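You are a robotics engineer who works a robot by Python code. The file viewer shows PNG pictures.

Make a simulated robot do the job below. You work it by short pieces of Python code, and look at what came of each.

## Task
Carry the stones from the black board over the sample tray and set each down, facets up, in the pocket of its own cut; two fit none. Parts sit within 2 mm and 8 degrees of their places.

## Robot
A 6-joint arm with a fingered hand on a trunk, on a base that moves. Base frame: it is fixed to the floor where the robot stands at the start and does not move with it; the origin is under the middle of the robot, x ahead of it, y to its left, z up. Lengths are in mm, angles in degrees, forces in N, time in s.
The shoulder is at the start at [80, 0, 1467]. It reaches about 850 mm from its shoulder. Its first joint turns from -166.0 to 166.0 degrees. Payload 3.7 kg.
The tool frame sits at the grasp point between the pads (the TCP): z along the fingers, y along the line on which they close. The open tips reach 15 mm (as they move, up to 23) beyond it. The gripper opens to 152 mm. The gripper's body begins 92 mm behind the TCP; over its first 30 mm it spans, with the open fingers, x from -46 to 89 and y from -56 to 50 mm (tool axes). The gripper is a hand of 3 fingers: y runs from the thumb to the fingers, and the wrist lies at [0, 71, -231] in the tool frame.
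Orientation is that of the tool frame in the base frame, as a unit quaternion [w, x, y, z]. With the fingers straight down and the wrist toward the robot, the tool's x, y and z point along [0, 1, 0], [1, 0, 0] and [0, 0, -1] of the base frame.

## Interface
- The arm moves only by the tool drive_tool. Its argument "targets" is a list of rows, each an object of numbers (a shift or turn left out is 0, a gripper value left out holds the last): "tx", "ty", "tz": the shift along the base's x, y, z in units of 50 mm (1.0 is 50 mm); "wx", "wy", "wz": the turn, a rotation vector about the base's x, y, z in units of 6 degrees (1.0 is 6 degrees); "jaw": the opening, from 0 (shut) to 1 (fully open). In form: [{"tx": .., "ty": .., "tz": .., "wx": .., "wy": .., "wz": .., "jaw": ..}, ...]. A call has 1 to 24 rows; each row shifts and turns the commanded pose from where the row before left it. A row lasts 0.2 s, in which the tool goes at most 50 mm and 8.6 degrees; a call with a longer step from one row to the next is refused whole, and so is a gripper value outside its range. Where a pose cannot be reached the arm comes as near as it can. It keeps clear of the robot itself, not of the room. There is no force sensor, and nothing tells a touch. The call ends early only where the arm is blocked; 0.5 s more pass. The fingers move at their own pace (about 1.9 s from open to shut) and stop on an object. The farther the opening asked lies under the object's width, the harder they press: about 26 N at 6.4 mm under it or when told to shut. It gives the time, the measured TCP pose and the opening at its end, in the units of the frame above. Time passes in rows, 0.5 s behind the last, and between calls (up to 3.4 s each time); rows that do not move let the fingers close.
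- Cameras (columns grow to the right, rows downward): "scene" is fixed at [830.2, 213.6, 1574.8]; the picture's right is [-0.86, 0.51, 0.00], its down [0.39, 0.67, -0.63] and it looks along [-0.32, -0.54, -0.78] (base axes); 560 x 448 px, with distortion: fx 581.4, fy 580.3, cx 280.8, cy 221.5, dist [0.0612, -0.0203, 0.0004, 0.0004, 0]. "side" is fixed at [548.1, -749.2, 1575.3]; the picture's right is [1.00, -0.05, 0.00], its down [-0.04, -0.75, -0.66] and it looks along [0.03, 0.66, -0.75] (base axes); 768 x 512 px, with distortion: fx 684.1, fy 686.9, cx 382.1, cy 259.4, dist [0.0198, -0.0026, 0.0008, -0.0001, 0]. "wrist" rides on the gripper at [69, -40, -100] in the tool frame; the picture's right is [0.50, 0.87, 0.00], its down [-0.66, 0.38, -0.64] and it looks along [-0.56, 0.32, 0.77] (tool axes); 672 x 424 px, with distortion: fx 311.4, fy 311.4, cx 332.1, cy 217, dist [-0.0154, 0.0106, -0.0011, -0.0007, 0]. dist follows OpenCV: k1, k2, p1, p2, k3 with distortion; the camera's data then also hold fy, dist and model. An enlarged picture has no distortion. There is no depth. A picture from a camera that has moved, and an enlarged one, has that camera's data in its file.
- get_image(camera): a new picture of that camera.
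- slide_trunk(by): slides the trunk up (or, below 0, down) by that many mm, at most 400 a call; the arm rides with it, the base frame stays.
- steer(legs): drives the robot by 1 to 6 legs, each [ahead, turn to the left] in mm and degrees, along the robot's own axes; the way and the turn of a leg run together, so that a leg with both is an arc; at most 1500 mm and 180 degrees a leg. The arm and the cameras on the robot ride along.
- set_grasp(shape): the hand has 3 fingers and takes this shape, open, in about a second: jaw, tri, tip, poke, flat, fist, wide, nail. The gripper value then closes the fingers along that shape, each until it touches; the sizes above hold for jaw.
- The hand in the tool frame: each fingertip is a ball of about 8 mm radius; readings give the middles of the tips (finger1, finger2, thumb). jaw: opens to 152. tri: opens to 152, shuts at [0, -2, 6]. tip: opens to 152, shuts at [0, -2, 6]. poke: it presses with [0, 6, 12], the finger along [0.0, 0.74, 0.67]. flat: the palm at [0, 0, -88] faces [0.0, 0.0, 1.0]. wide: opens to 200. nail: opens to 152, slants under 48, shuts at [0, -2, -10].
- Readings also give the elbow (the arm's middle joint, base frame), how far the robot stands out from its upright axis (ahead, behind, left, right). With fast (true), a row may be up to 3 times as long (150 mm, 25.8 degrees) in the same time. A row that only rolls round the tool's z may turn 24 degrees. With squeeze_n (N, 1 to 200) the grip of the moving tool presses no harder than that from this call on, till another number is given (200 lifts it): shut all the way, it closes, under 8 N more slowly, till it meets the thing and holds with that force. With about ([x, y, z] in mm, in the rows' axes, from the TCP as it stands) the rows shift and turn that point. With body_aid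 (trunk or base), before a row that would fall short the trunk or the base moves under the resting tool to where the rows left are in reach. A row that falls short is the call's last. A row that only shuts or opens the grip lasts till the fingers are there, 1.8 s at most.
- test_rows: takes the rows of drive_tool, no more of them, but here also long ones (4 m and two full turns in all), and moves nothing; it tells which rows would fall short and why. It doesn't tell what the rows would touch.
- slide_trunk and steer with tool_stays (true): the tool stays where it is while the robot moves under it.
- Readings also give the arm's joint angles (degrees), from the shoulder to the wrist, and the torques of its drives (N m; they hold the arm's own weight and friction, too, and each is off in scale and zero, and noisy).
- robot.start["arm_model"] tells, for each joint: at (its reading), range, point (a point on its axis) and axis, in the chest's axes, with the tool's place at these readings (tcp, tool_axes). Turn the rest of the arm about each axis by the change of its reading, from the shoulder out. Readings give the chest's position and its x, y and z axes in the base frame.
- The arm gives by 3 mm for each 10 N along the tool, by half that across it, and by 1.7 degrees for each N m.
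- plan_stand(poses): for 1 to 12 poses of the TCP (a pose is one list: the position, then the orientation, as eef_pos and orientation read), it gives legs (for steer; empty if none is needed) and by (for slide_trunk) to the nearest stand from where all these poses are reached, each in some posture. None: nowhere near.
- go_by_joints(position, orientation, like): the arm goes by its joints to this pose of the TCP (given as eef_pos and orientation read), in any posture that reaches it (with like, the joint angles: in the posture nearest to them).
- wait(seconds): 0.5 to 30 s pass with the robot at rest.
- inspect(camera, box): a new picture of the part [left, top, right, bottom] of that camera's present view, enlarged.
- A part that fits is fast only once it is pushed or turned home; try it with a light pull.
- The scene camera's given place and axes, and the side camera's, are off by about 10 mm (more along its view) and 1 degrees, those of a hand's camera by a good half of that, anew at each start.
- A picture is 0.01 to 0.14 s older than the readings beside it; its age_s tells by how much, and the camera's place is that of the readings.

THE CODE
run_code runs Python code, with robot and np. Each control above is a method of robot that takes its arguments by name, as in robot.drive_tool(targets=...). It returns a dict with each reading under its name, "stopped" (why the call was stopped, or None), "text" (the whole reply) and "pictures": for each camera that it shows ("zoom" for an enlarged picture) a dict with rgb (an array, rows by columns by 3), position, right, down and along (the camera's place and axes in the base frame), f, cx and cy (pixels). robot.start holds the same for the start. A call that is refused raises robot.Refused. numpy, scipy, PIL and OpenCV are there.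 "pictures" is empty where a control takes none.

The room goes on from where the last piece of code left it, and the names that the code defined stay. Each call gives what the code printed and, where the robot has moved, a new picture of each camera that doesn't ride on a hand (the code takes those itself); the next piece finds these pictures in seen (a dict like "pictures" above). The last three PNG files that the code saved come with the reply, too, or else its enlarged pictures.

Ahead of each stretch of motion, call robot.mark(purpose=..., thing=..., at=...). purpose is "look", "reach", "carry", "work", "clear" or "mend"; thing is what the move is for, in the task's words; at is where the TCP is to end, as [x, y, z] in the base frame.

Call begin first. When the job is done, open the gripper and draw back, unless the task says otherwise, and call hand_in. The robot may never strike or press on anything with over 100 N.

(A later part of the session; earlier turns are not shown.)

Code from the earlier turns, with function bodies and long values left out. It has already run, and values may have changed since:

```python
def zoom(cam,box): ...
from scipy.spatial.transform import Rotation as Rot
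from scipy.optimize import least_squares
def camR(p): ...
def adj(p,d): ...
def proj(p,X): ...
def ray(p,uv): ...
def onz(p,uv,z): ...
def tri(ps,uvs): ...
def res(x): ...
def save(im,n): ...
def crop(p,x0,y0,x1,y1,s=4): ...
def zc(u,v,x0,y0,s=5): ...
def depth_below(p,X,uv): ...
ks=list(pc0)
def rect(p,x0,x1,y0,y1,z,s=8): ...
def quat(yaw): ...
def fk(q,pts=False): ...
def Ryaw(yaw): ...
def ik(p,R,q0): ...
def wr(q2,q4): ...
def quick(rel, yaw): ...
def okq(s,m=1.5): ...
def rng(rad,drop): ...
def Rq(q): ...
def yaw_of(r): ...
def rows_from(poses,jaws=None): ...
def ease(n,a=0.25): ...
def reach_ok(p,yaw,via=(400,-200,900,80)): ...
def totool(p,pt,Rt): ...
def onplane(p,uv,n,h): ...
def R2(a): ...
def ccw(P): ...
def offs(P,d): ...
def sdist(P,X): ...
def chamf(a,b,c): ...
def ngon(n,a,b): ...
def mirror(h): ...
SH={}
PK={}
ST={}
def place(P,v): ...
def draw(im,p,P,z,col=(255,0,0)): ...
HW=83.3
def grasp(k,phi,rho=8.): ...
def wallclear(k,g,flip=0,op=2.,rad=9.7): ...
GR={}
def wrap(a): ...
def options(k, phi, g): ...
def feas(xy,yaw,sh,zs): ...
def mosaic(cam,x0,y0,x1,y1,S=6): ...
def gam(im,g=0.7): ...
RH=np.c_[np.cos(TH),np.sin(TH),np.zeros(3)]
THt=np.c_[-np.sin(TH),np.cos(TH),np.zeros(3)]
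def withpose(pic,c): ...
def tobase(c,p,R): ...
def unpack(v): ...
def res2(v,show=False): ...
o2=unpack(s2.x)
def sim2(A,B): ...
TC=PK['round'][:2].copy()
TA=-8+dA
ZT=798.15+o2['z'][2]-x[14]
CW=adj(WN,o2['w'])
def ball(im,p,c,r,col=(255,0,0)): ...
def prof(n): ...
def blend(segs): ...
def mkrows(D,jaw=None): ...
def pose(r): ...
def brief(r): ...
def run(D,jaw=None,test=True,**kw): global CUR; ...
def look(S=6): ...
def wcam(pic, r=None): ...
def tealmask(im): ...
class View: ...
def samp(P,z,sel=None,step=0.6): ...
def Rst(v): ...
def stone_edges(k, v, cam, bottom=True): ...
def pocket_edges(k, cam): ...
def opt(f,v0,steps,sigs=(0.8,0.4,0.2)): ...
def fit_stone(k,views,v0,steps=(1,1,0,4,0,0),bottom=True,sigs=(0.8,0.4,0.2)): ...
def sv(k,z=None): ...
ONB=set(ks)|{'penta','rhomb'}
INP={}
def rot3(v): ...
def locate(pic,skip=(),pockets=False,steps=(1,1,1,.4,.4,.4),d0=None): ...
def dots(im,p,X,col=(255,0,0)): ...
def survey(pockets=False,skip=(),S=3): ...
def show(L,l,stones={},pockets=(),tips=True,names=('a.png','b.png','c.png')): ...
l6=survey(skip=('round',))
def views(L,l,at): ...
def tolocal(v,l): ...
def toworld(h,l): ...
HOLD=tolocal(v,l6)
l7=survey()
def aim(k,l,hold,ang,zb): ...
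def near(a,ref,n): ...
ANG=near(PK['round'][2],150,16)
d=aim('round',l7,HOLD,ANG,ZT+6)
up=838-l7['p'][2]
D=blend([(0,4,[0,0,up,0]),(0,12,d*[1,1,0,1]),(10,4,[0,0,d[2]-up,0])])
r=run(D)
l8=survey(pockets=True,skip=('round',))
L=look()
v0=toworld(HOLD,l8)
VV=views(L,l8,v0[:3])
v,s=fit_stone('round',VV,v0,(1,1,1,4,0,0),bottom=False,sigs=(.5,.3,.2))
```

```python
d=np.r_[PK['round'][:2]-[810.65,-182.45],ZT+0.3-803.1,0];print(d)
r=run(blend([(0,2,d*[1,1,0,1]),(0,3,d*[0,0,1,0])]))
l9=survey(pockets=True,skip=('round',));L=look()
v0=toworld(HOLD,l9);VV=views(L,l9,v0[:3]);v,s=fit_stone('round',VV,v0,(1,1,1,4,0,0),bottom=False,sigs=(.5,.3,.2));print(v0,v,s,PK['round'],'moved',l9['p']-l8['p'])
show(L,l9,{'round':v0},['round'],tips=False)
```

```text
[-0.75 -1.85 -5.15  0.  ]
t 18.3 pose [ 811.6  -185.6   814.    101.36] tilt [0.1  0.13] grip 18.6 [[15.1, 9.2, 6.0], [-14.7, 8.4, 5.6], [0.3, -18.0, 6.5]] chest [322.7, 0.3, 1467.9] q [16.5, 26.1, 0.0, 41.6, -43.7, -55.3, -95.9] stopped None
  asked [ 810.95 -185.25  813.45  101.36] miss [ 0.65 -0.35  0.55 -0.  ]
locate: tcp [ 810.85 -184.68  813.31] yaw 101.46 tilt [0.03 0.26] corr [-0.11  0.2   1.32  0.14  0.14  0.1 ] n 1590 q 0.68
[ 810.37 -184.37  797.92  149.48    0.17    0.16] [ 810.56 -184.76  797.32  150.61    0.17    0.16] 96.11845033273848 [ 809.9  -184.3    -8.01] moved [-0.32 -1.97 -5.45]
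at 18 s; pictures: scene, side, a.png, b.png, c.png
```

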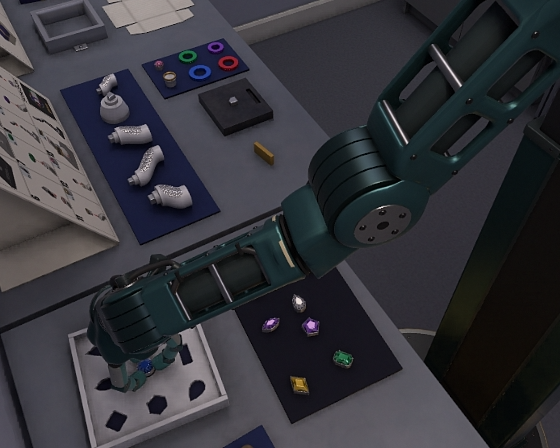

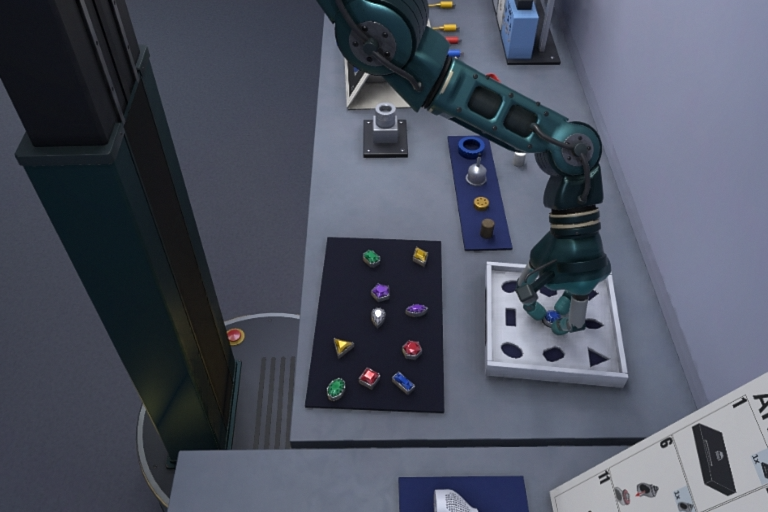

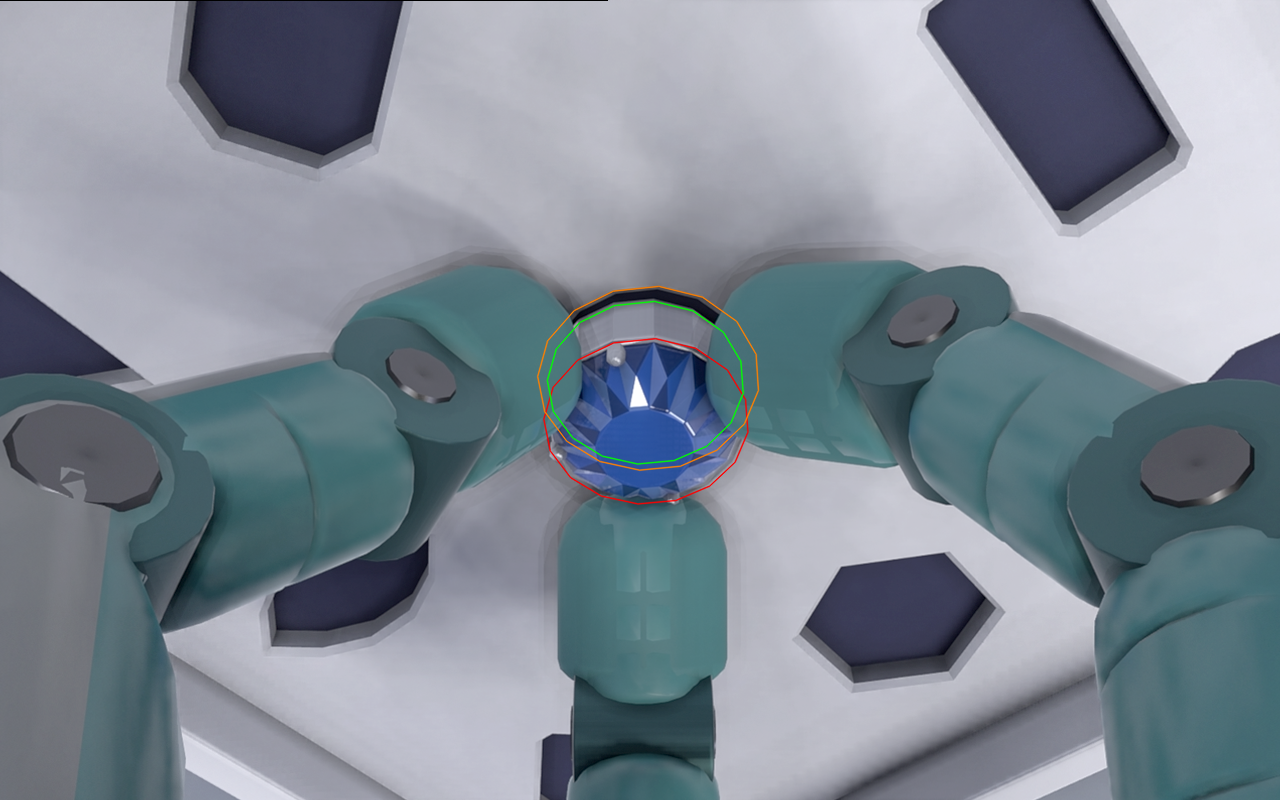

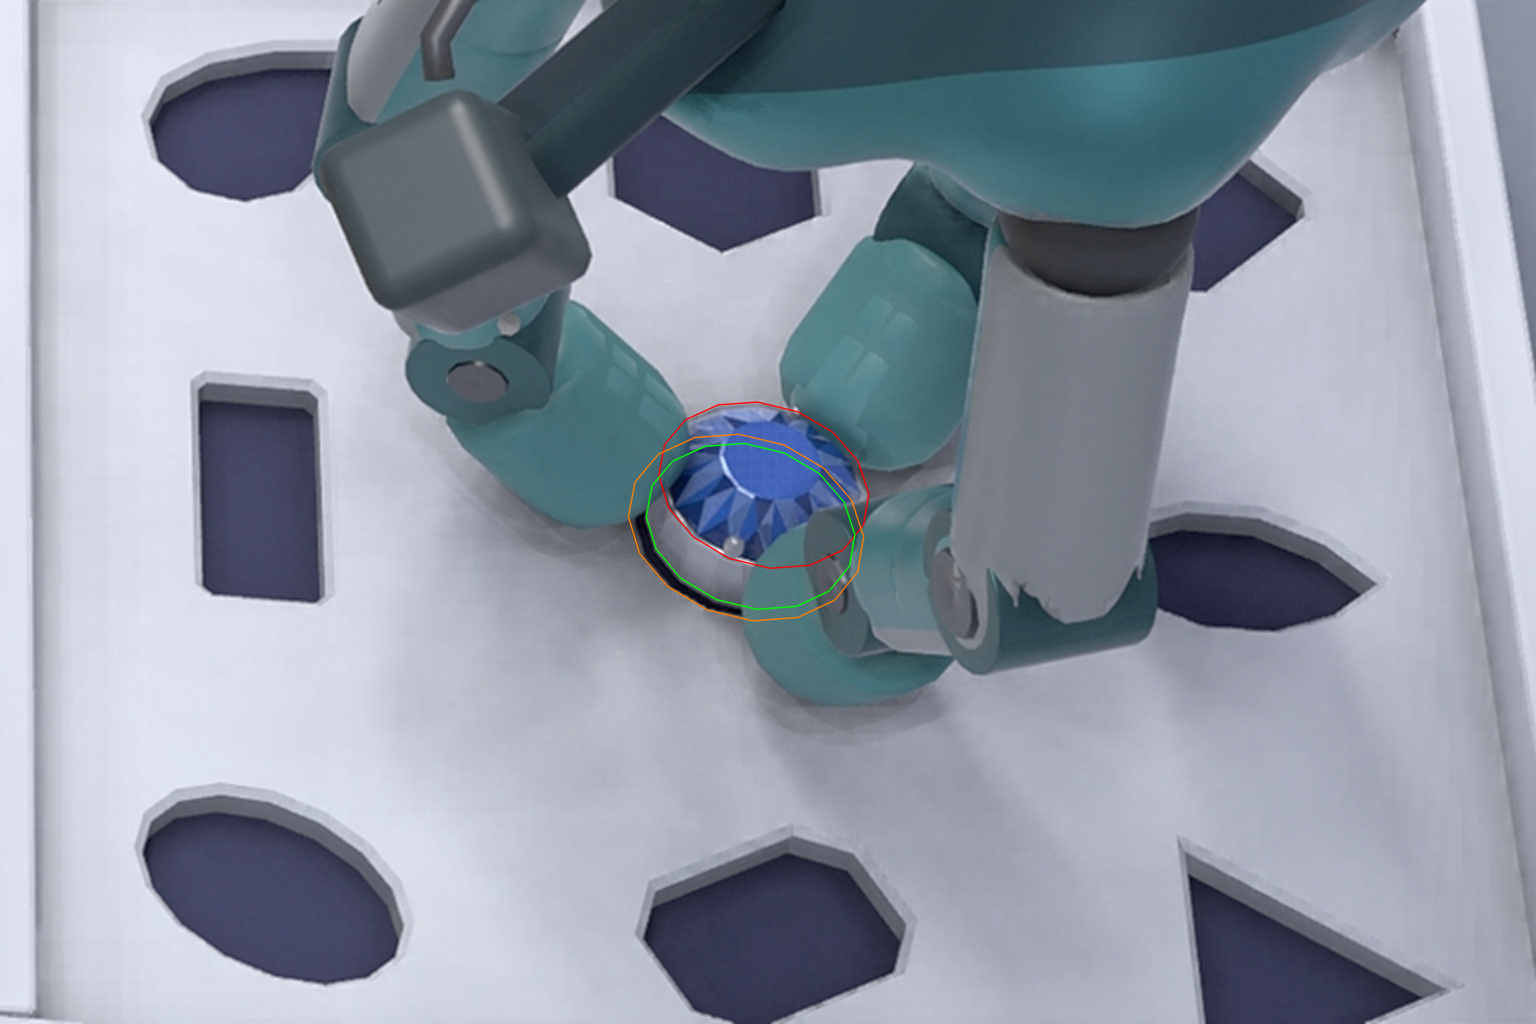

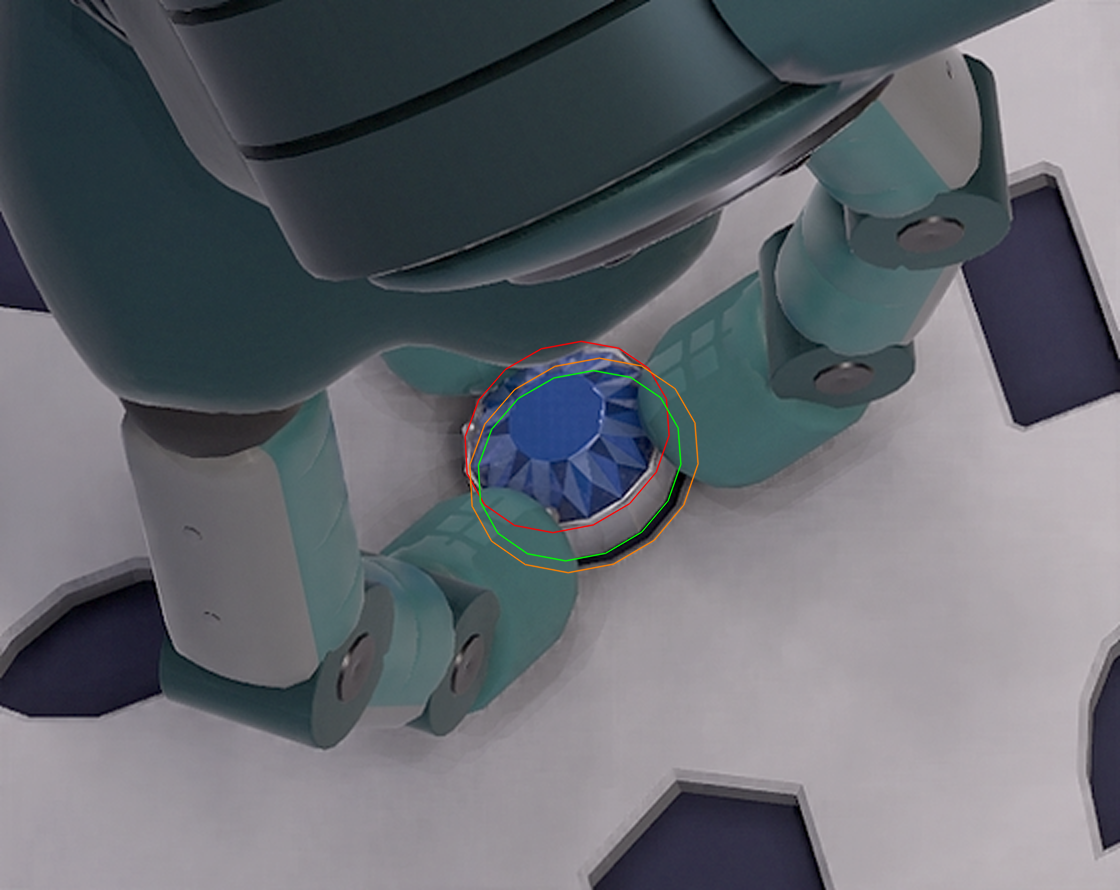

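```python
rows=mkrows(np.array([[-0.6,0.2,-0.6,0],[0,0,-0.8,0],[0,0,0,0]]))+[dict(jaw=30/152)]
r=robot.drive_tool(targets=rows);CUR=r;brief(r)
l10=survey(pockets=True,skip=('round',));L=look()
v0=np.r_[PK['round'][:2],ZT-4,ANG,0,0];VV=views(L,l10,v0[:3]);v,s=fit_stone('round',VV,v0,(1,1,1,4,4,4),bottom=False,sigs=(.8,.4,.2));print(v0,v,s,PK['round'],'moved',l10['p']-l9['p'])
show(L,l10,{'round':v},['round'],tips=True)
```

```text
t 20.0 pose [ 811.1  -184.2   812.    101.36] tilt [0.22 0.14] grip 29.0 [[18.7, 11.2, 7.0], [-19.8, 12.4, 6.4], [0.5, -22.5, 6.2]] chest [322.6, 0.3, 1467.9] q [16.5, 26.0, 0.0, 41.5, -43.8, -55.1, -95.7] stopped None
locate: tcp [ 810.17 -184.5   812.37] yaw 101.45 tilt [0.05 0.26] corr [-1.14 -0.85 -1.32  0.09  0.18  0.14] n 1547 q 0.68
[ 809.9  -184.3   793.65  149.49    0.      0.  ] [ 809.81 -184.69  794.06  148.39    0.68   -0.36] 216.79971065042182 [ 809.9  -184.3    -8.01] moved [-0.68  0.17 -0.94]
at 20 s; pictures: scene, side, a.png, b.png, c.png
```

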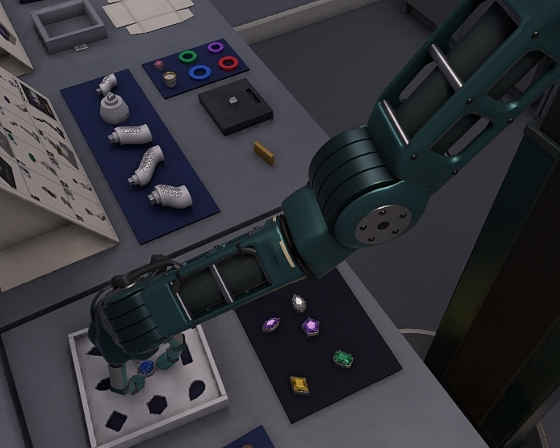

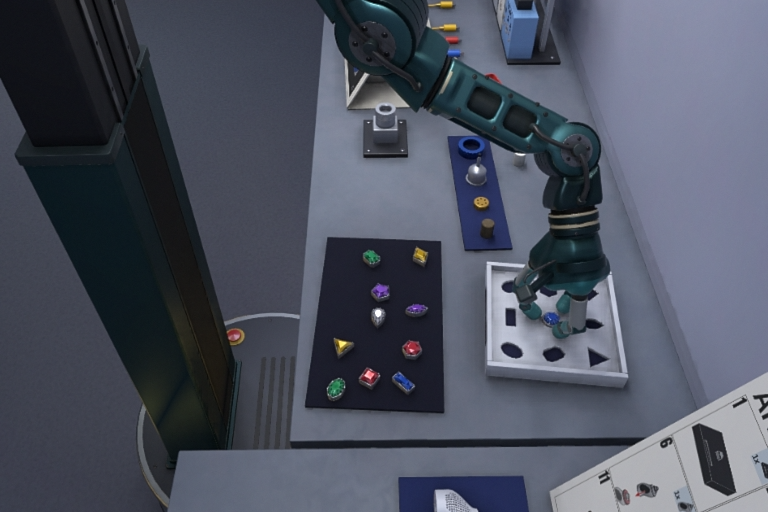

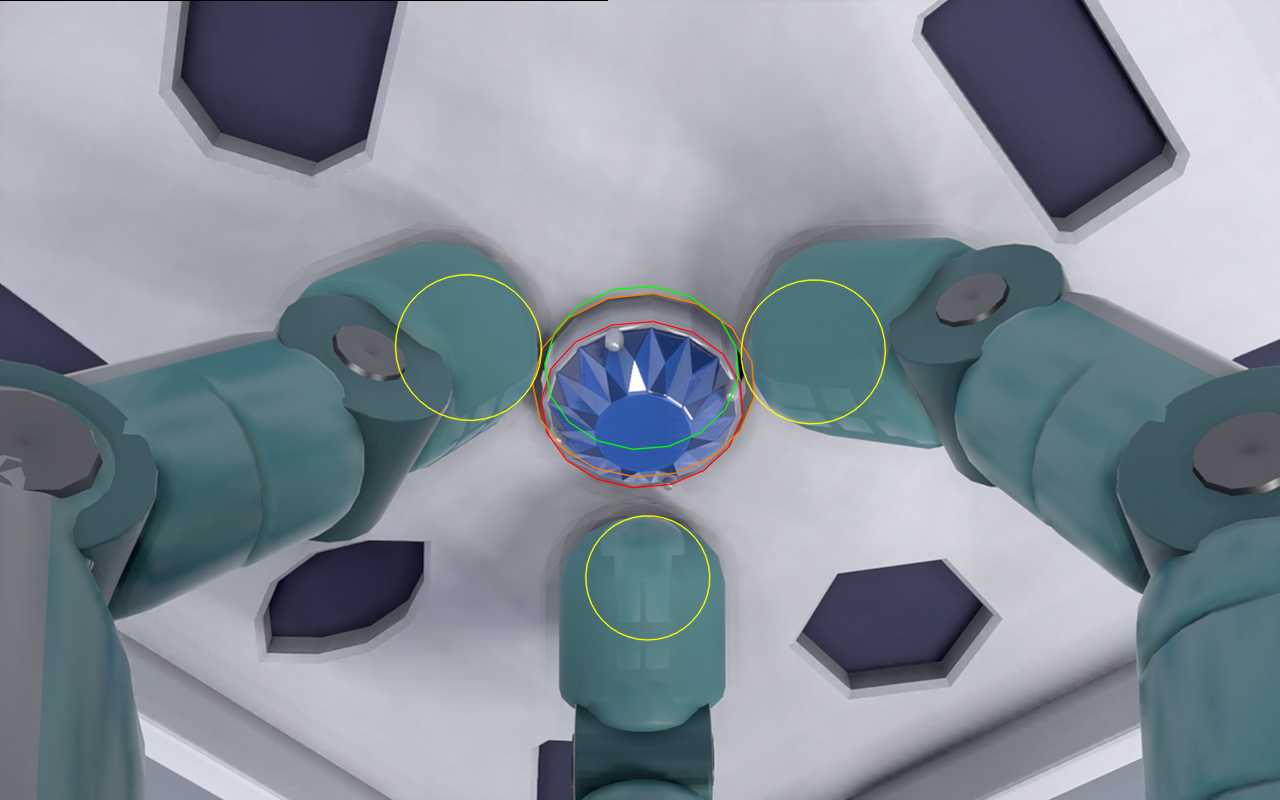

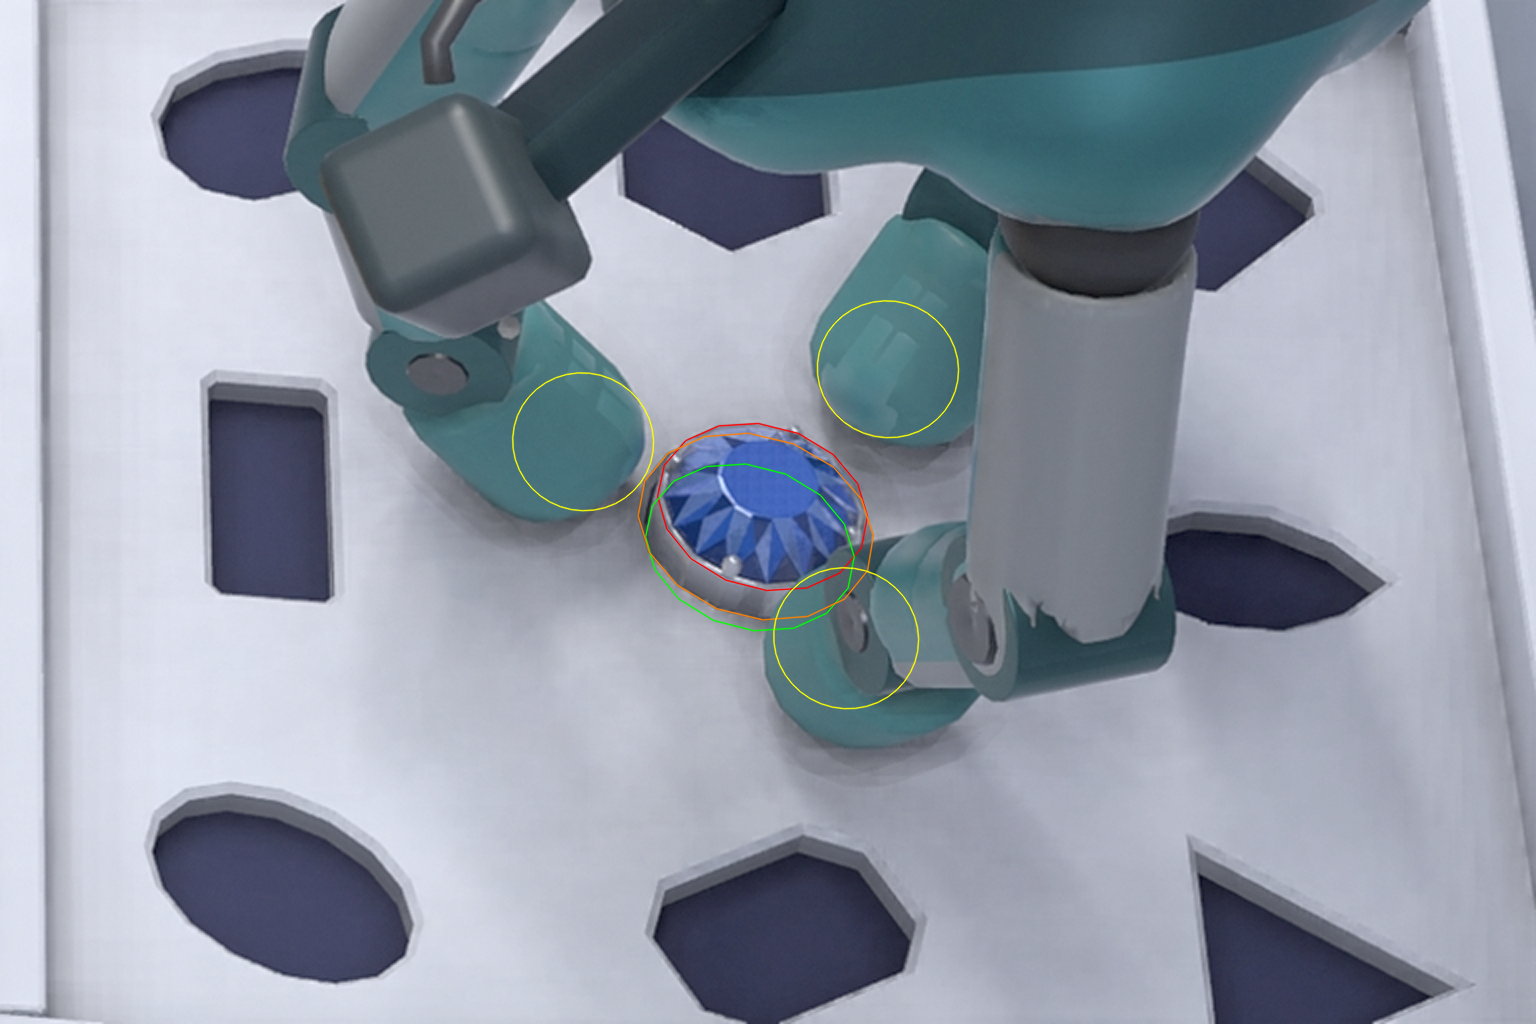

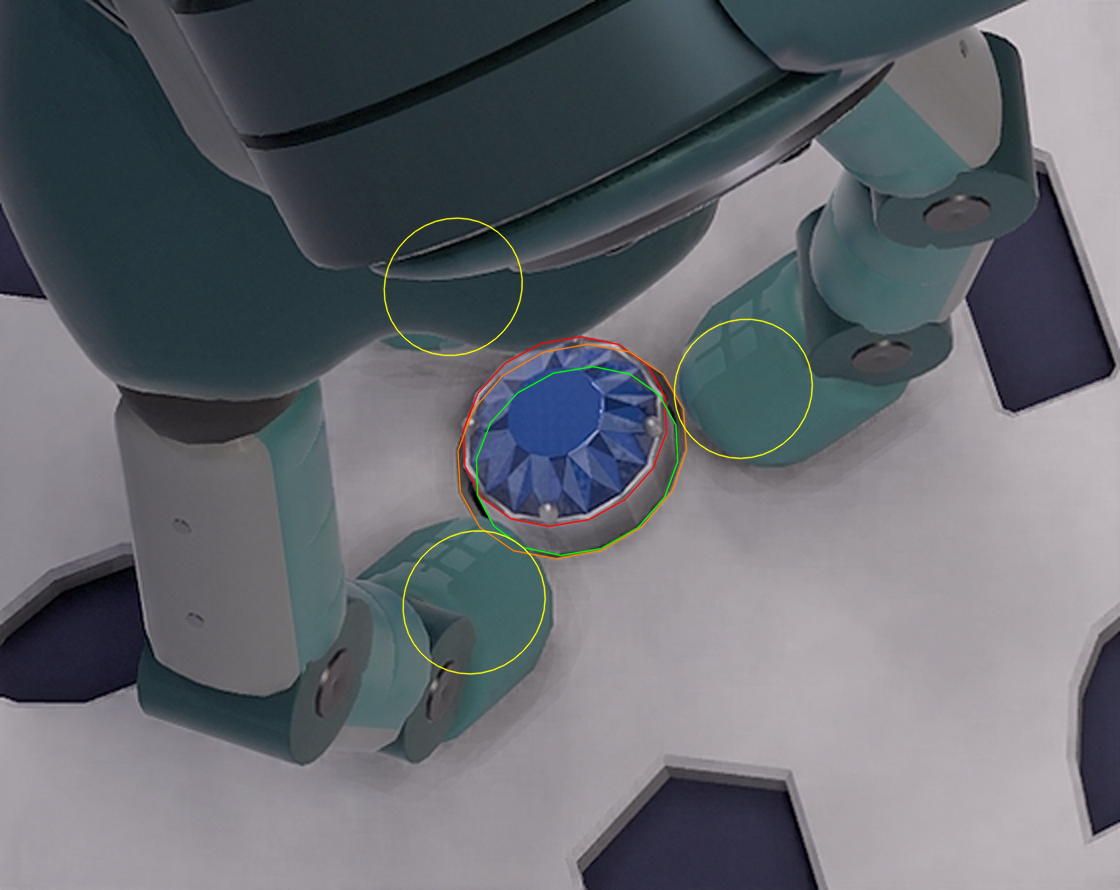

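```python
INP['round']=v.copy();L10=L
def half(a): return (np.array(a,float)-0.5)/2
SIL=[('side',0,half([(548,303),(600,360),(643,418),(641,450),(622,485),(590,508),(548,520),(515,515),(470,475),(415,425)])),
('side',1,half([(810,340),(822,400),(850,430),(905,447),(945,442),(975,418),(835,300),(880,235)])),
('side',2,half([(768,640),(770,680),(790,720),(830,742),(880,748),(930,738),(975,700)])),
('scene',0,half([(800,255),(745,288),(700,325),(678,370),(690,420),(725,450),(770,465),(810,455),(860,425),(905,395)])),
('scene',1,half([(370,575),(420,530),(470,518),(510,528),(540,555),(552,600),(545,640),(510,685),(460,735)])),
('wrist',0,np.array([(753,345),(770,290),(790,262),(830,242),(940,238),(760,385),(780,415),(830,433),(935,447.)])),
('wrist',2,np.array([(310,290),(420,242),(470,250),(510,275),(535,315),(538,350),(520,395),(490,425),(420,465.)])),
('wrist',1,np.array([(560,590),(560,690),(725,590),(725,690),(575,552),(610,525),(645,517),(685,525),(712,555.)]))]
cams={'side':L['side'],'scene':L['scene'],'wrist':withpose(L['wrist'],l10['cam'])}
def tipsurf(f,r,z,al,Ra,Rb,e,n=20):
    # end-cap centre (r,z); slant al; Ra thickness, Rb width, e cap length
    al=np.radians(al);ax=-np.sin(al)*RH[f]+[0,0,np.cos(al)];nn=np.cos(al)*RH[f]+[0,0,np.sin(al)];c=r*RH[f]+[0,0,z]
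    t=np.linspace(0,2*np.pi,n,endpoint=False)[:,None];ring=Ra*np.cos(t)*nn+Rb*np.sin(t)*THt[f]
    return np.vstack([c+ring*np.cos(b)+ax*e*np.sin(b) for b in np.linspace(0,np.pi/2,8)]+[c+ring-ax*s for s in (3,6,9,12,15,18,22)])
def fres(v):
    out=[]
    for cam,f,uv in SIL:
        X=tipsurf(f,*(v[3:6] if f==2 else v[:3]),*v[6:9],n=36)@l10['R'].T+l10['p'];u=proj(cams[cam],X)
        from scipy.spatial import ConvexHull
        H=ccw(u[ConvexHull(u).vertices]);out.append(sdist(H,uv)[0]*((X[0]-cams[cam]['position'])@cams[cam]['along'])/cams[cam]['f'])
    return np.concatenate(out)
s=least_squares(fres,[25,6,50,25,6,28,10,10.3,9],loss='soft_l1',f_scale=0.3);print(s.x,s.fun.std(),np.abs(s.fun).max());FT=s.x
for f in (0,2):
    X=tipsurf(f,*(FT[3:6] if f==2 else FT[:3]),*FT[6:9],n=36);rr=X@RH[f];print('lowest',X[:,2].max(),'innermost',rr.min(),'at z',X[rr.argmin(),2],'inner at 7.4',rr[np.abs(X[:,2]-7.4)<.6].min(),'outer above',[ (h,rr[X[:,2]>15.3-h].max().round(1)) for h in (4,9,11,13)])
Wc=cams['wrist']
for f,j,sd,uv in ((2,0,1,(368,352)),(0,0,-1,(972,299)),(2,0,1,(421,375)),(0,0,-1,(924,319))):
    P=onplane(withpose(L['wrist'],CW),uv,sd*THt[f],o2['f'][2+j]);print(f,j,P@RH[f],P[2])
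# pocket depth from the floor's edge in the wrist picture
a=onz(Wc,[(1061,231),(1062,215)],ZT-1)[0];print(depth_below(Wc,a,np.array([1062,215])))
a=onz(Wc,[(312,171)],ZT-1)[0];print(depth_below(Wc,a,np.array([315,160])))
save(gam(crop(Wc,150,60,420,200,5)),'a.png')
```

```text
[24.9   6.16 49.93 25.23  6.63 26.65 10.43 10.44  9.31] 0.3571729368342703 0.9571034302805869
lowest 16.131738964630678 innermost 15.145026439216988 at z 5.8667455074816015 inner at 7.4 16.124052266904158 outer above [(4, np.float64(33.9)), (9, np.float64(40.8)), (11, np.float64(43.1)), (13, np.float64(45.4))]
lowest 16.150687051311877 innermost 15.018309173801358 at z 6.023369237456 inner at 7.4 16.98267191160004 outer above [(4, np.float64(34.5)), (9, np.float64(35.9)), (11, np.float64(37.2)), (13, np.float64(38.6))]
2 0 34.174249893442294 -14.786085263312998
0 0 40.04948186091949 -10.37398603870551
2 0 28.957487716600806 -14.6402076405775
0 0 35.37760029399066 -10.06058318298841
(np.float64(-2.7999999999997556), np.float64(8.734204345783777))
(np.float64(-2.5999999999997527), np.float64(1.6490820994576))
at 20 s; pictures: a.png
```

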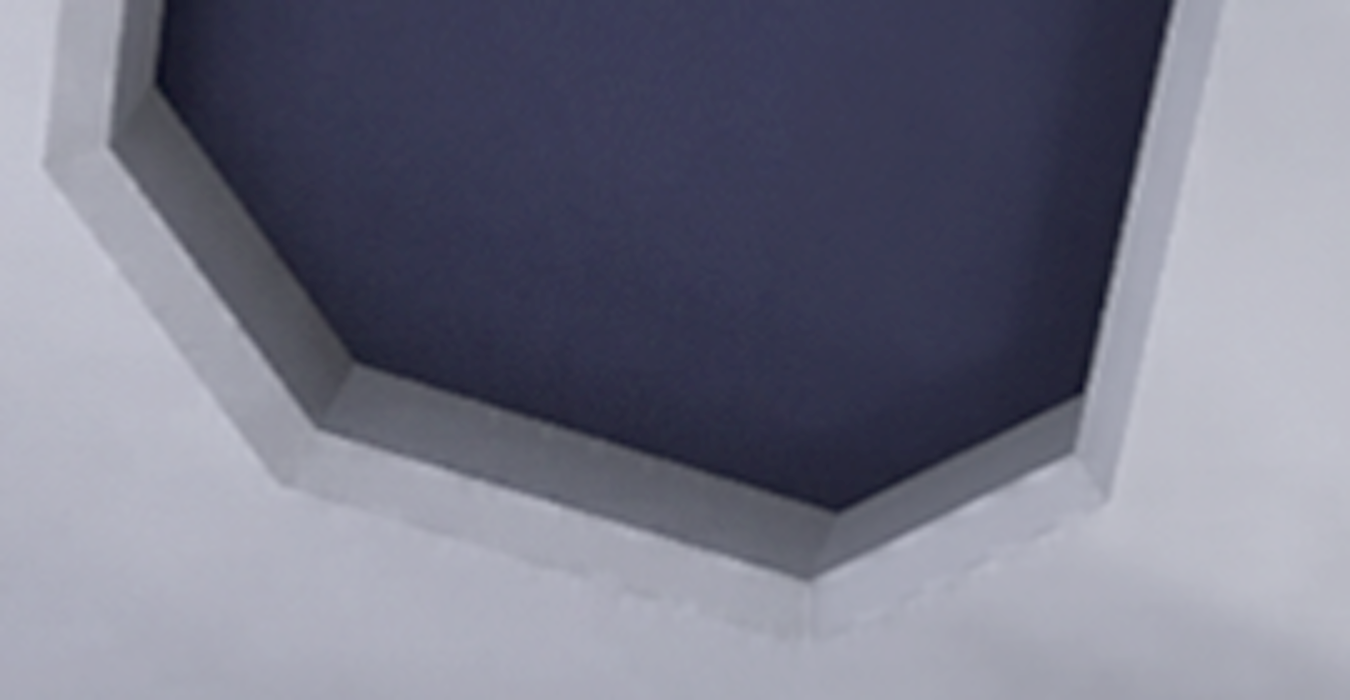

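```python
def cloud(rb):
    return [tipsurf(f,rb+(2.7 if f==2 else 2.4),*(FT[4:6] if f==2 else FT[1:3]),*FT[6:9],n=24) for f in range(3)]
def dense(rb):
    out=[]
    for f in range(3):
        r,z,al=(rb+2.7,FT[4],FT[5]) if f==2 else (rb+2.4,FT[1],FT[2]);X=tipsurf(f,r,z,al,*FT[6:9],n=32)
        a=np.radians(al);ax=-np.sin(a)*RH[f]+[0,0,np.cos(a)];ring=X[:32];out.append(np.vstack([X]+[ring-ax*s for s in np.arange(0.5,22,0.75)]))
    return out
DC={}
def low(rb,zmin):
    key=(round(rb,1),zmin)
    if key not in DC: DC[key]=[X[X[:,2]>=zmin] for X in dense(round(rb,1))]
    return DC[key]
def wallc(xy,yaw,rb,h=15.5):
    R=Ryaw(yaw);o=[]
    for X in low(rb,h-11.3): L_=((X@R.T)[:,:2]+xy-TC)@R2(TA);o.append(HW-np.abs(L_).max())
    return np.array(o)
def nbrc(xy,yaw,rb,others,h=15.7):
    R=Ryaw(yaw);X=np.vstack(low(rb,h-10))[::3]@R.T;best=(99,None)
    for k in others:
        if np.linalg.norm(ST[k][:2]-xy)>70:continue
        d=sdist(place(SH[k],ST[k]),X[:,:2]+xy)[0].min()
        if d<best[0]:best=(round(d,1),k)
    return best
for k in ('pear','hex','square','bag','marq','oval','emer','tri'):
    print(k)
    for phi in range(0,120,5):
        g=GR[k,phi]=grasp(k,phi);b=place(g['c'][None],PK[k])[0];line=[]
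        for m in range(3):
            yp=wrap(PK[k][2]+phi+60+120*m);line.append((yp,wallc(b,yp,g['r']-2.7).min(),wallc(b,yp,g['r']+0.3).min()))
        line.sort()
        if max(l[1] for l in line)>-1.0 and g['fr']<36: print('  phi %3d fr %2.0f '%(phi,g['fr'])+'  '.join('%4.0f: %4.1f %4.1f'%l for l in line))
```

```text
pear
  phi  70 fr  6  -73: -0.5 -3.2    47: -5.0 -7.8   167: -5.0 -7.8
  phi  75 fr  5  -68:  0.5 -2.1    52: -3.7 -6.3   172: -3.7 -6.3
  phi  80 fr  6  -63:  1.3 -1.2    57: -2.6 -5.1   177: -2.6 -5.1
  phi  85 fr  7 -178: -1.6 -3.9   -58:  2.0 -0.3    62: -1.6 -3.9
  phi  90 fr 14 -173: -0.3 -2.4   -53:  2.9  0.8    67: -0.3 -2.4
  phi  95 fr 20 -168: -1.3 -3.6   -48:  2.3  0.0    72: -1.3 -3.6
  phi 100 fr 20 -163: -2.5 -4.9   -43:  1.4 -1.0    77: -2.5 -4.9
  phi 105 fr 27 -158: -3.1 -5.7   -38:  1.0 -1.6    82: -3.1 -5.7
  phi 110 fr 15 -153: -4.1 -6.8   -33: -0.5 -2.3    87: -4.1 -6.8
hex
  phi   0 fr  0 -158:  3.5  2.0   -38:  3.4  1.9    82:  3.4  1.9
  phi   5 fr 14 -153:  3.6  1.9   -33:  1.3 -0.5    87:  1.3 -0.5
  phi  10 fr 27 -148:  2.2  0.2   -28: -0.6 -2.5    92: -0.6 -2.5
  phi  15 fr 24 -143:  1.1 -1.0   -23: -2.1 -4.3    97: -2.1 -4.3
  phi  20 fr 16 -138:  0.1 -2.2   -18: -3.6 -5.9   102: -3.6 -5.9
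  phi  95 fr  8  -63: -1.0 -3.5    57: -4.9 -7.4   177: -4.9 -7.4
  phi 100 fr 16 -178: -3.6 -5.9   -58:  0.1 -2.2    62: -3.6 -5.9
  phi 105 fr 24 -173: -2.1 -4.3   -53:  1.1 -1.0    67: -2.1 -4.3
  phi 110 fr 27 -168: -0.5 -2.5   -48:  2.2  0.3    72: -0.5 -2.5
  phi 115 fr 14 -163:  1.3 -0.4   -43:  3.7  1.9    77:  1.3 -0.4
square
  phi   0 fr  0 -143:  2.7  0.6   -23: -0.5 -2.7    97: -0.5 -2.7
  phi   5 fr  6 -138:  1.2 -1.1   -18: -2.5 -4.8   102: -2.5 -4.8
  phi  10 fr  8 -133: -0.5 -3.0   -13: -4.4 -6.9   107: -4.4 -6.9
  phi 110 fr  8 -153: -0.6 -3.0   -33: -4.5 -6.9    87: -4.5 -6.9
  phi 115 fr  6 -148:  1.2 -1.1   -28: -2.5 -4.8    92: -2.5 -4.8
bag
  phi   0 fr  6  -98: -3.5 -6.1    22:  0.6 -2.0   142: -3.5 -6.1
  phi   5 fr 14  -93: -3.1 -5.6    27:  0.8 -1.7   147: -3.1 -5.6
  phi  10 fr 24  -88: -2.7 -5.0    32:  0.9 -1.4   152: -2.7 -5.0
  phi  15 fr 33  -83: -2.2 -4.3    37:  1.1 -1.1   157: -2.2 -4.3
  phi  30 fr 32  -68:  0.0 -1.5    52:  0.1 -1.4   172:  0.0 -1.5
  phi  45 fr 33 -173: -2.1 -4.2   -53:  1.1 -1.0    67: -2.1 -4.2
  phi  50 fr 24 -168: -2.7 -5.0   -48:  1.0 -1.3    72: -2.7 -5.0
  phi  55 fr 14 -163: -3.1 -5.6   -43:  0.8 -1.7    77: -3.1 -5.6
  phi  60 fr  6 -158: -3.5 -6.1   -38:  0.6 -2.0    82: -3.5 -6.1
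  phi  65 fr 14 -153: -4.1 -6.8   -33:  0.4 -2.3    87: -4.1 -6.8
  phi  70 fr 24 -148: -4.5 -7.4   -28:  0.3 -2.5    92: -4.5 -7.4
  phi  75 fr 33 -143: -4.8 -7.7   -23:  0.4 -2.5    97: -4.8 -7.7
  phi  90 fr 32 -128: -5.1 -8.1    -8:  0.3 -2.7   112: -5.1 -8.1
  phi 105 fr 33 -113: -4.8 -7.7     7:  0.4 -2.5   127: -4.8 -7.7
  phi 110 fr 24 -108: -4.6 -7.4    12:  0.3 -2.5   132: -4.6 -7.4
  phi 115 fr 14 -103: -4.1 -6.9    17:  0.4 -2.3   137: -4.1 -6.9
marq
  phi  30 fr  8 -157: -0.2 -2.8   -37: -4.3 -6.9    83: -4.3 -6.9
  phi  35 fr 16 -152:  2.1 -0.3   -32: -1.8 -4.2    88: -1.8 -4.2
  phi  40 fr 16 -147:  4.5  2.2   -27:  0.9 -1.4    93:  0.9 -1.4
  phi  45 fr 24 -142:  6.9  4.8   -22:  3.7  1.6    98:  3.7  1.6
  phi  50 fr 14 -137:  9.1  7.2   -17:  6.4  4.5   103:  6.4  4.5
  phi  55 fr  3 -132: 11.3  9.6   -12:  9.0  7.3   108:  9.0  7.3
  phi  60 fr  5 -127: 11.0  9.5    -7: 11.0  9.5   113: 11.3  9.8
  phi  65 fr  3 -122:  8.7  7.0    -2:  8.7  7.0   118: 11.1  9.4
  phi  70 fr 14 -117:  6.2  4.2     3:  6.2  4.2   123:  8.9  7.0
  phi  75 fr 24 -112:  3.4  1.3     8:  3.4  1.3   128:  6.7  4.6
  phi  80 fr 16 -107:  0.7 -1.6    13:  0.7 -1.6   133:  4.3  2.0
  phi  85 fr 16 -102: -2.0 -4.4    18: -2.0 -4.4   138:  2.0 -0.5
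  phi  90 fr  8  -97: -4.5 -7.1    23: -4.5 -7.1   143: -0.4 -3.0
oval
  phi   0 fr  1  -98: -4.4 -7.0    22: -0.2 -2.8   142: -4.4 -7.0
  phi   5 fr  9  -93: -2.8 -5.2    27:  1.1 -1.3   147: -2.8 -5.2
  phi  10 fr  1  -88: -1.2 -3.5    32:  2.4  0.1   152: -1.2 -3.5
  phi  15 fr  7  -83: -1.7 -3.8    37:  1.5 -0.6   157: -1.7 -3.8
  phi  20 fr  6  -78: -2.9 -5.2    42:  0.7 -1.6   162: -2.9 -5.2
  phi  25 fr  3  -73: -3.9 -6.4    47: -0.0 -2.5   167: -3.9 -6.4
  phi  30 fr  0  -68: -5.1 -7.7    52: -0.9 -3.5   172: -5.1 -7.7
emer
  phi  25 fr  9 -133: -5.3 -8.0   -13: -5.3 -8.0   107: -0.8 -3.5
  phi  30 fr  0 -128: -4.2 -6.8    -8: -4.2 -6.8   112: -0.0 -2.6
  phi  35 fr  9 -123: -3.2 -5.7    -3: -3.2 -5.7   117:  0.7 -1.8
  phi  40 fr  8 -118: -2.2 -4.5     2: -2.2 -4.5   122:  1.5 -0.8
  phi  45 fr  0 -113: -1.0 -3.1     7: -1.0 -3.1   127:  2.3  0.1
  phi  50 fr  5 -108:  0.5 -1.4    12:  0.5 -1.4   132:  3.3  1.3
  phi  55 fr  3 -103:  2.0  0.3    17:  2.0  0.3   137:  4.4  2.6
  phi  60 fr  3  -98:  3.5  2.0    22:  3.5  2.0   142:  3.5  2.0
  phi  65 fr  3  -93:  0.6 -1.2    27:  2.9  1.2   147:  0.6 -1.2
  phi  70 fr  5  -88: -2.2 -4.1    32:  0.6 -1.4   152: -2.2 -4.1
tri
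  phi  50 fr 19 -138: -5.7 -8.5   -18: -5.7 -8.5   102: -0.8 -3.6
  phi  55 fr 10 -133: -4.6 -7.3   -13: -4.6 -7.3   107: -0.0 -2.7
  phi  60 fr  0 -128: -3.3 -5.9    -8: -3.3 -5.9   112:  0.9 -1.7
  phi  65 fr 10 -123: -2.1 -4.6    -3: -2.1 -4.6   117:  1.8 -0.7
  phi  70 fr 19 -118: -1.0 -3.3     2: -1.0 -3.3   122:  2.7  0.4
  phi  75 fr 28 -113:  0.3 -1.8     7:  0.3 -1.8   127:  3.6  1.4
  phi  80 fr 35 -108: -1.3 -3.6    12: -1.3 -3.6   132:  2.3  0.1
at 20 s; pictures: none, as the robot has not moved
```

```python
SHO=np.array([402.6,0.4])
hs=np.r_[np.arange(1300,1475,5),1479]
def feas2(xy,yaw,h,zs,sg):
    for z in zs:
        s=quick(np.r_[xy-SHO,z-h],yaw)
        if not(okq(s,0.5) and s['q2']>-20.8 and s['slack']>3): return False
    return True
CAND={'emer':[40,45,50,55,60],'pear':[80,85,90,95],'oval':[5,10,15,20],'tri':[60,65,70],'hex':[0,5,115],'square':[0,5,115],'bag':[0,5,30,55,60,90],'marq':[50,55,60,65,70]}
for k in CAND:
    for phi in CAND[k]:
        g=GR[k,phi]
        for yk,yp,a,b,_ in options(k,phi,g):
            wc=wallc(b,yp,g['r']+0.3).min()
            if wc<-2.8:continue
            rk=wrap(yk-np.degrees(np.arctan2(*(a-SHO)[::-1])));rp=wrap(yp-np.degrees(np.arctan2(*(b-SHO)[::-1])))
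            if abs(rk-rp)>150:continue
            h1=[h for h in hs if feas2(a,yk,h,(802,820),0)];h2=[h for h in hs if feas2(b,yp,h,(812,830),0)]
            if h1 and h2: print('%6s phi %3d yaw %4.0f->%4.0f rel %4.0f %4.0f pick %d-%d place %d-%d wall %.1f nbr %s'%(k,phi,yk,yp,rk,rp,h1[0],h1[-1],h2[0],h2[-1],wc,nbrc(a,yk,g['r']+3,ONB-{k})))
```

```text
76  163 pick 1405-1479 place 1300-1479 wall 1.3 nbr (99, None)
  emer phi  50 yaw  -63->  12 rel  -44   43 pick 1470-1479 place 1350-1350 wall -1.4 nbr (99, None)
  emer phi  55 yaw   62-> 137 rel   81  168 pick 1390-1479 place 1300-1479 wall 2.6 nbr (np.float64(26.8), 'penta')
  emer phi  55 yaw  -58->  17 rel  -39   48 pick 1479-1479 place 1345-1355 wall 0.3 nbr (np.float64(25.9), 'penta')
  emer phi  60 yaw   67-> 142 rel   86  173 pick 1375-1479 place 1435-1479 wall 2.0 nbr (np.float64(24.9), 'penta')
  pear phi  80 yaw  165-> -63 rel -150  -44 pick 1300-1479 place 1425-1460 wall -1.2 nbr (np.float64(-1.9), 'penta')
  pear phi  85 yaw  170-> -58 rel -145  -39 pick 1300-1479 place 1425-1455 wall -0.3 nbr (np.float64(1.1), 'penta')
  pear phi  90 yaw  175-> -53 rel -140  -34 pick 1300-1479 place 1430-1450 wall 0.8 nbr (np.float64(3.9), 'penta')
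  pear phi  95 yaw -180-> -48 rel -134  -29 pick 1300-1479 place 1435-1450 wall 0.0 nbr (np.float64(6.6), 'penta')
  oval phi   5 yaw  -55->  27 rel   15   61 pick 1470-1479 place 1370-1435 wall -1.3 nbr (np.float64(-0.3), 'square')
  oval phi  10 yaw  -50->  32 rel   20   66 pick 1470-1479 place 1360-1440 wall 0.1 nbr (np.float64(-2.8), 'square')
  oval phi  15 yaw  -45->  37 rel   25   71 pick 1465-1479 place 1345-1445 wall -0.6 nbr (np.float64(-5.4), 'square')
  oval phi  20 yaw  -40->  42 rel   29   76 pick 1465-1479 place 1335-1455 wall -1.6 nbr (np.float64(-6.5), 'square')
   tri phi  60 yaw   12-> 112 rel   75  141 pick 1400-1479 place 1300-1425 wall -1.7 nbr (np.float64(11.2), 'square')
   tri phi  65 yaw   17-> 117 rel   80  146 pick 1380-1479 place 1300-1430 wall -0.7 nbr (np.float64(11.9), 'square')
   tri phi  70 yaw   22-> 122 rel   85  151 pick 1365-1479 place 1300-1435 wall 0.4 nbr (np.float64(12.3), 'square')
   hex phi   0 yaw  107->  82 rel  154  100 pick 1300-1479 place 1300-1465 wall 1.9 nbr (np.float64(16.6), 'bag')
   hex phi   0 yaw  -73->  82 rel  -26  100 pick 1465-1479 place 1300-1465 wall 1.9 nbr (np.float64(3.4), 'bag')
   hex phi   0 yaw  -13->  82 rel   34  100 pick 1460-1479 place 1300-1465 wall 1.9 nbr (np.float64(16.1), 'bag')
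   hex phi   0 yaw   47->  82 rel   94  100 pick 1315-1479 place 1300-1465 wall 1.9 nbr (np.float64(5.5), 'bag')
   hex phi   0 yaw -133->-158 rel  -86 -140 pick 1340-1479 place 1300-1479 wall 2.0 nbr (np.float64(16.1), 'bag')
   hex phi   0 yaw  -73->-158 rel  -26 -140 pick 1465-1479 place 1300-1479 wall 2.0 nbr (np.float64(3.4), 'bag')
   hex phi   0 yaw  167->-158 rel -146 -140 pick 1300-1479 place 1300-1479 wall 2.0 nbr (np.float64(3.4), 'bag')
   hex phi   5 yaw  112->  87 rel  159  105 pick 1300-1479 place 1300-1470 wall -0.5 nbr (np.float64(18.9), 'bag')
   hex phi   5 yaw  -68->  87 rel  -21  105 pick 1470-1479 place 1300-1470 wall -0.5 nbr (np.float64(1.2), 'bag')
   hex phi   5 yaw   -8->  87 rel   39  105 pick 1455-1479 place 1300-1470 wall -0.5 nbr (np.float64(18.5), 'bag')
   hex phi   5 yaw   52->  87 rel   99  105 pick 1300-1479 place 1300-1470 wall -0.5 nbr (np.float64(4.2), 'bag')
   hex phi   5 yaw -128->-153 rel  -81 -135 pick 1360-1479 place 1300-1479 wall 1.9 nbr (np.float64(18.5), 'bag')
   hex phi   5 yaw  -68->-153 rel  -21 -135 pick 1470-1479 place 1300-1479 wall 1.9 nbr (np.float64(1.2), 'bag')
   hex phi   5 yaw  172->-153 rel -141 -135 pick 1300-1479 place 1300-1479 wall 1.9 nbr (np.float64(1.2), 'bag')
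   hex phi 115 yaw -138->-163 rel  -91 -145 pick 1325-1479 place 1300-1479 wall -0.4 nbr (np.float64(13.5), 'bag')
   hex phi 115 yaw  -78->-163 rel  -31 -145 pick 1460-1479 place 1300-1479 wall -0.4 nbr (np.float64(6.0), 'bag')
   hex phi 115 yaw  162->-163 rel -151 -145 pick 1300-1479 place 1300-1479 wall -0.4 nbr (np.float64(6.0), 'bag')
   hex phi 115 yaw  102->  77 rel  149   95 pick 1300-1479 place 1300-1460 wall -0.4 nbr (np.float64(14.5), 'bag')
   hex phi 115 yaw  -78->  77 rel  -31   95 pick 1460-1479 place 1300-1460 wall -0.4 nbr (np.float64(6.0), 'bag')
   hex phi 115 yaw  -18->  77 rel   29   95 pick 1465-1479 place 1300-1460 wall -0.4 nbr (np.float64(13.5), 'bag')
   hex phi 115 yaw   42->  77 rel   89   95 pick 1335-1479 place 1300-1460 wall -0.4 nbr (np.float64(7.5), 'bag')
square phi   0 yaw  -63->  97 rel   -3  114 pick 1479-1479 place 1300-1425 wall -2.7 nbr (np.float64(-6.5), 'bag')
square phi   0 yaw   27->  97 rel   87  114 pick 1340-1479 place 1300-1425 wall -2.7 nbr (np.float64(-4.9), 'oval')
square phi   0 yaw -123->-143 rel  -63 -126 pick 1415-1479 place 1300-1440 wall 0.6 nbr (np.float64(-5.4), 'oval')
square phi   0 yaw  147->-143 rel -153 -126 pick 1300-1479 place 1300-1440 wall 0.6 nbr (np.float64(-7.9), 'oval')
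square phi   5 yaw -118->-138 rel  -58 -121 pick 1425-1479 place 1300-1435 wall -1.1 nbr (np.float64(-7.2), 'oval')
square phi   5 yaw  152->-138 rel -148 -121 pick 1300-1479 place 1300-1435 wall -1.1 nbr (np.float64(-5.7), 'oval')
square phi 115 yaw -128->-148 rel  -68 -131 pick 1400-1479 place 1300-1445 wall -1.1 nbr (np.float64(-2.4), 'oval')
square phi 115 yaw  142->-148 rel -158 -131 pick 1300-1479 place 1300-1445 wall -1.1 nbr (np.float64(-9.0), 'oval')
   bag phi   0 yaw -108->  22 rel  -53   48 pick 1420-1479 place 1410-1450 wall -2.0 nbr (np.float64(7.8), 'square')
   bag phi   0 yaw   72->  22 rel  127   48 pick 1300-1479 place 1410-1450 wall -2.0 nbr (np.float64(4.2), 'square')
   bag phi   5 yaw -103->  27 rel  -48   53 pick 1425-1479 place 1405-1455 wall -1.7 nbr (np.float64(9.9), 'square')
   bag phi   5 yaw   77->  27 rel  132   53 pick 1300-1479 place 1405-1455 wall -1.7 nbr (np.float64(1.3), 'square')
   bag phi  30 yaw -138-> 172 rel  -82 -161 pick 1345-1479 place 1300-1479 wall -1.5 nbr (np.float64(-8.9), 'square')
   bag phi  30 yaw  162-> -68 rel -144  -41 pick 1300-1479 place 1420-1445 wall -1.5 nbr (np.float64(3.6), 'hex')
   bag phi  30 yaw  -18-> -68 rel   38  -41 pick 1440-1479 place 1420-1445 wall -1.5 nbr (np.float64(-5.0), 'square')
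   bag phi  30 yaw  -78->  52 rel  -24   79 pick 1455-1479 place 1340-1479 wall -1.4 nbr (np.float64(5.0), 'hex')
   bag phi  30 yaw  102->  52 rel  158   79 pick 1300-1479 place 1340-1479 wall -1.4 nbr (np.float64(-8.9), 'square')
   bag phi  55 yaw -173-> -43 rel -118  -15 pick 1300-1479 place 1425-1425 wall -1.7 nbr (np.float64(6.7), 'square')
   bag phi  55 yaw    7-> -43 rel   62  -15 pick 1400-1479 place 1425-1425 wall -1.7 nbr (np.float64(8.0), 'hex')
   bag phi  60 yaw -168-> -38 rel -113  -10 pick 1300-1479 place 1425-1425 wall -2.0 nbr (np.float64(4.2), 'square')
   bag phi  60 yaw   12-> -38 rel   67  -10 pick 1390-1479 place 1425-1425 wall -2.0 nbr (np.float64(6.9), 'hex')
   bag phi  90 yaw -138->  -8 rel  -82   19 pick 1345-1479 place 1425-1425 wall -2.7 nbr (np.float64(-8.9), 'square')
   bag phi  90 yaw   42->  -8 rel   96   19 pick 1300-1479 place 1425-1425 wall -2.7 nbr (np.float64(3.6), 'hex')
  marq phi  50 yaw  114-> 103 rel  150  125 pick 1300-1479 place 1300-1430 wall 4.5 nbr (np.float64(3.4), 'pear')
  marq phi  50 yaw -126->-137 rel  -90 -115 pick 1340-1479 place 1300-1415 wall 7.2 nbr (np.float64(3.4), 'pear')
  marq phi  55 yaw  119-> 108 rel  155  130 pick 1300-1479 place 1300-1440 wall 7.3 nbr (np.float64(1.5), 'pear')
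  marq phi  55 yaw -121->-132 rel  -85 -110 pick 1360-1479 place 1300-1410 wall 9.6 nbr (np.float64(1.5), 'pear')
  marq phi  60 yaw  124-> 113 rel  160  135 pick 1300-1479 place 1300-1445 wall 9.8 nbr (np.float64(0.5), 'pear')
  marq phi  60 yaw -116->-127 rel  -80 -105 pick 1375-1479 place 1300-1400 wall 9.5 nbr (np.float64(0.5), 'pear')
  marq phi  65 yaw  129-> 118 rel  165  140 pick 1300-1479 place 1300-1450 wall 9.4 nbr (np.float64(0.4), 'pear')
  marq phi  65 yaw -111->-122 rel  -75 -100 pick 1395-1479 place 1300-1395 wall 7.0 nbr (np.float64(0.4), 'pear')
  marq phi  70 yaw  134-> 123 rel  170  145 pick 1300-1479 place 1300-1450 wall 7.0 nbr (np.float64(1.8), 'pear')
  marq phi  70 yaw -106->-117 rel  -70  -95 pick 1405-1479 place 1300-1385 wall 4.2 nbr (np.float64(1.8), 'pear')
at 20 s; pictures: none, as the robot has not moved
```

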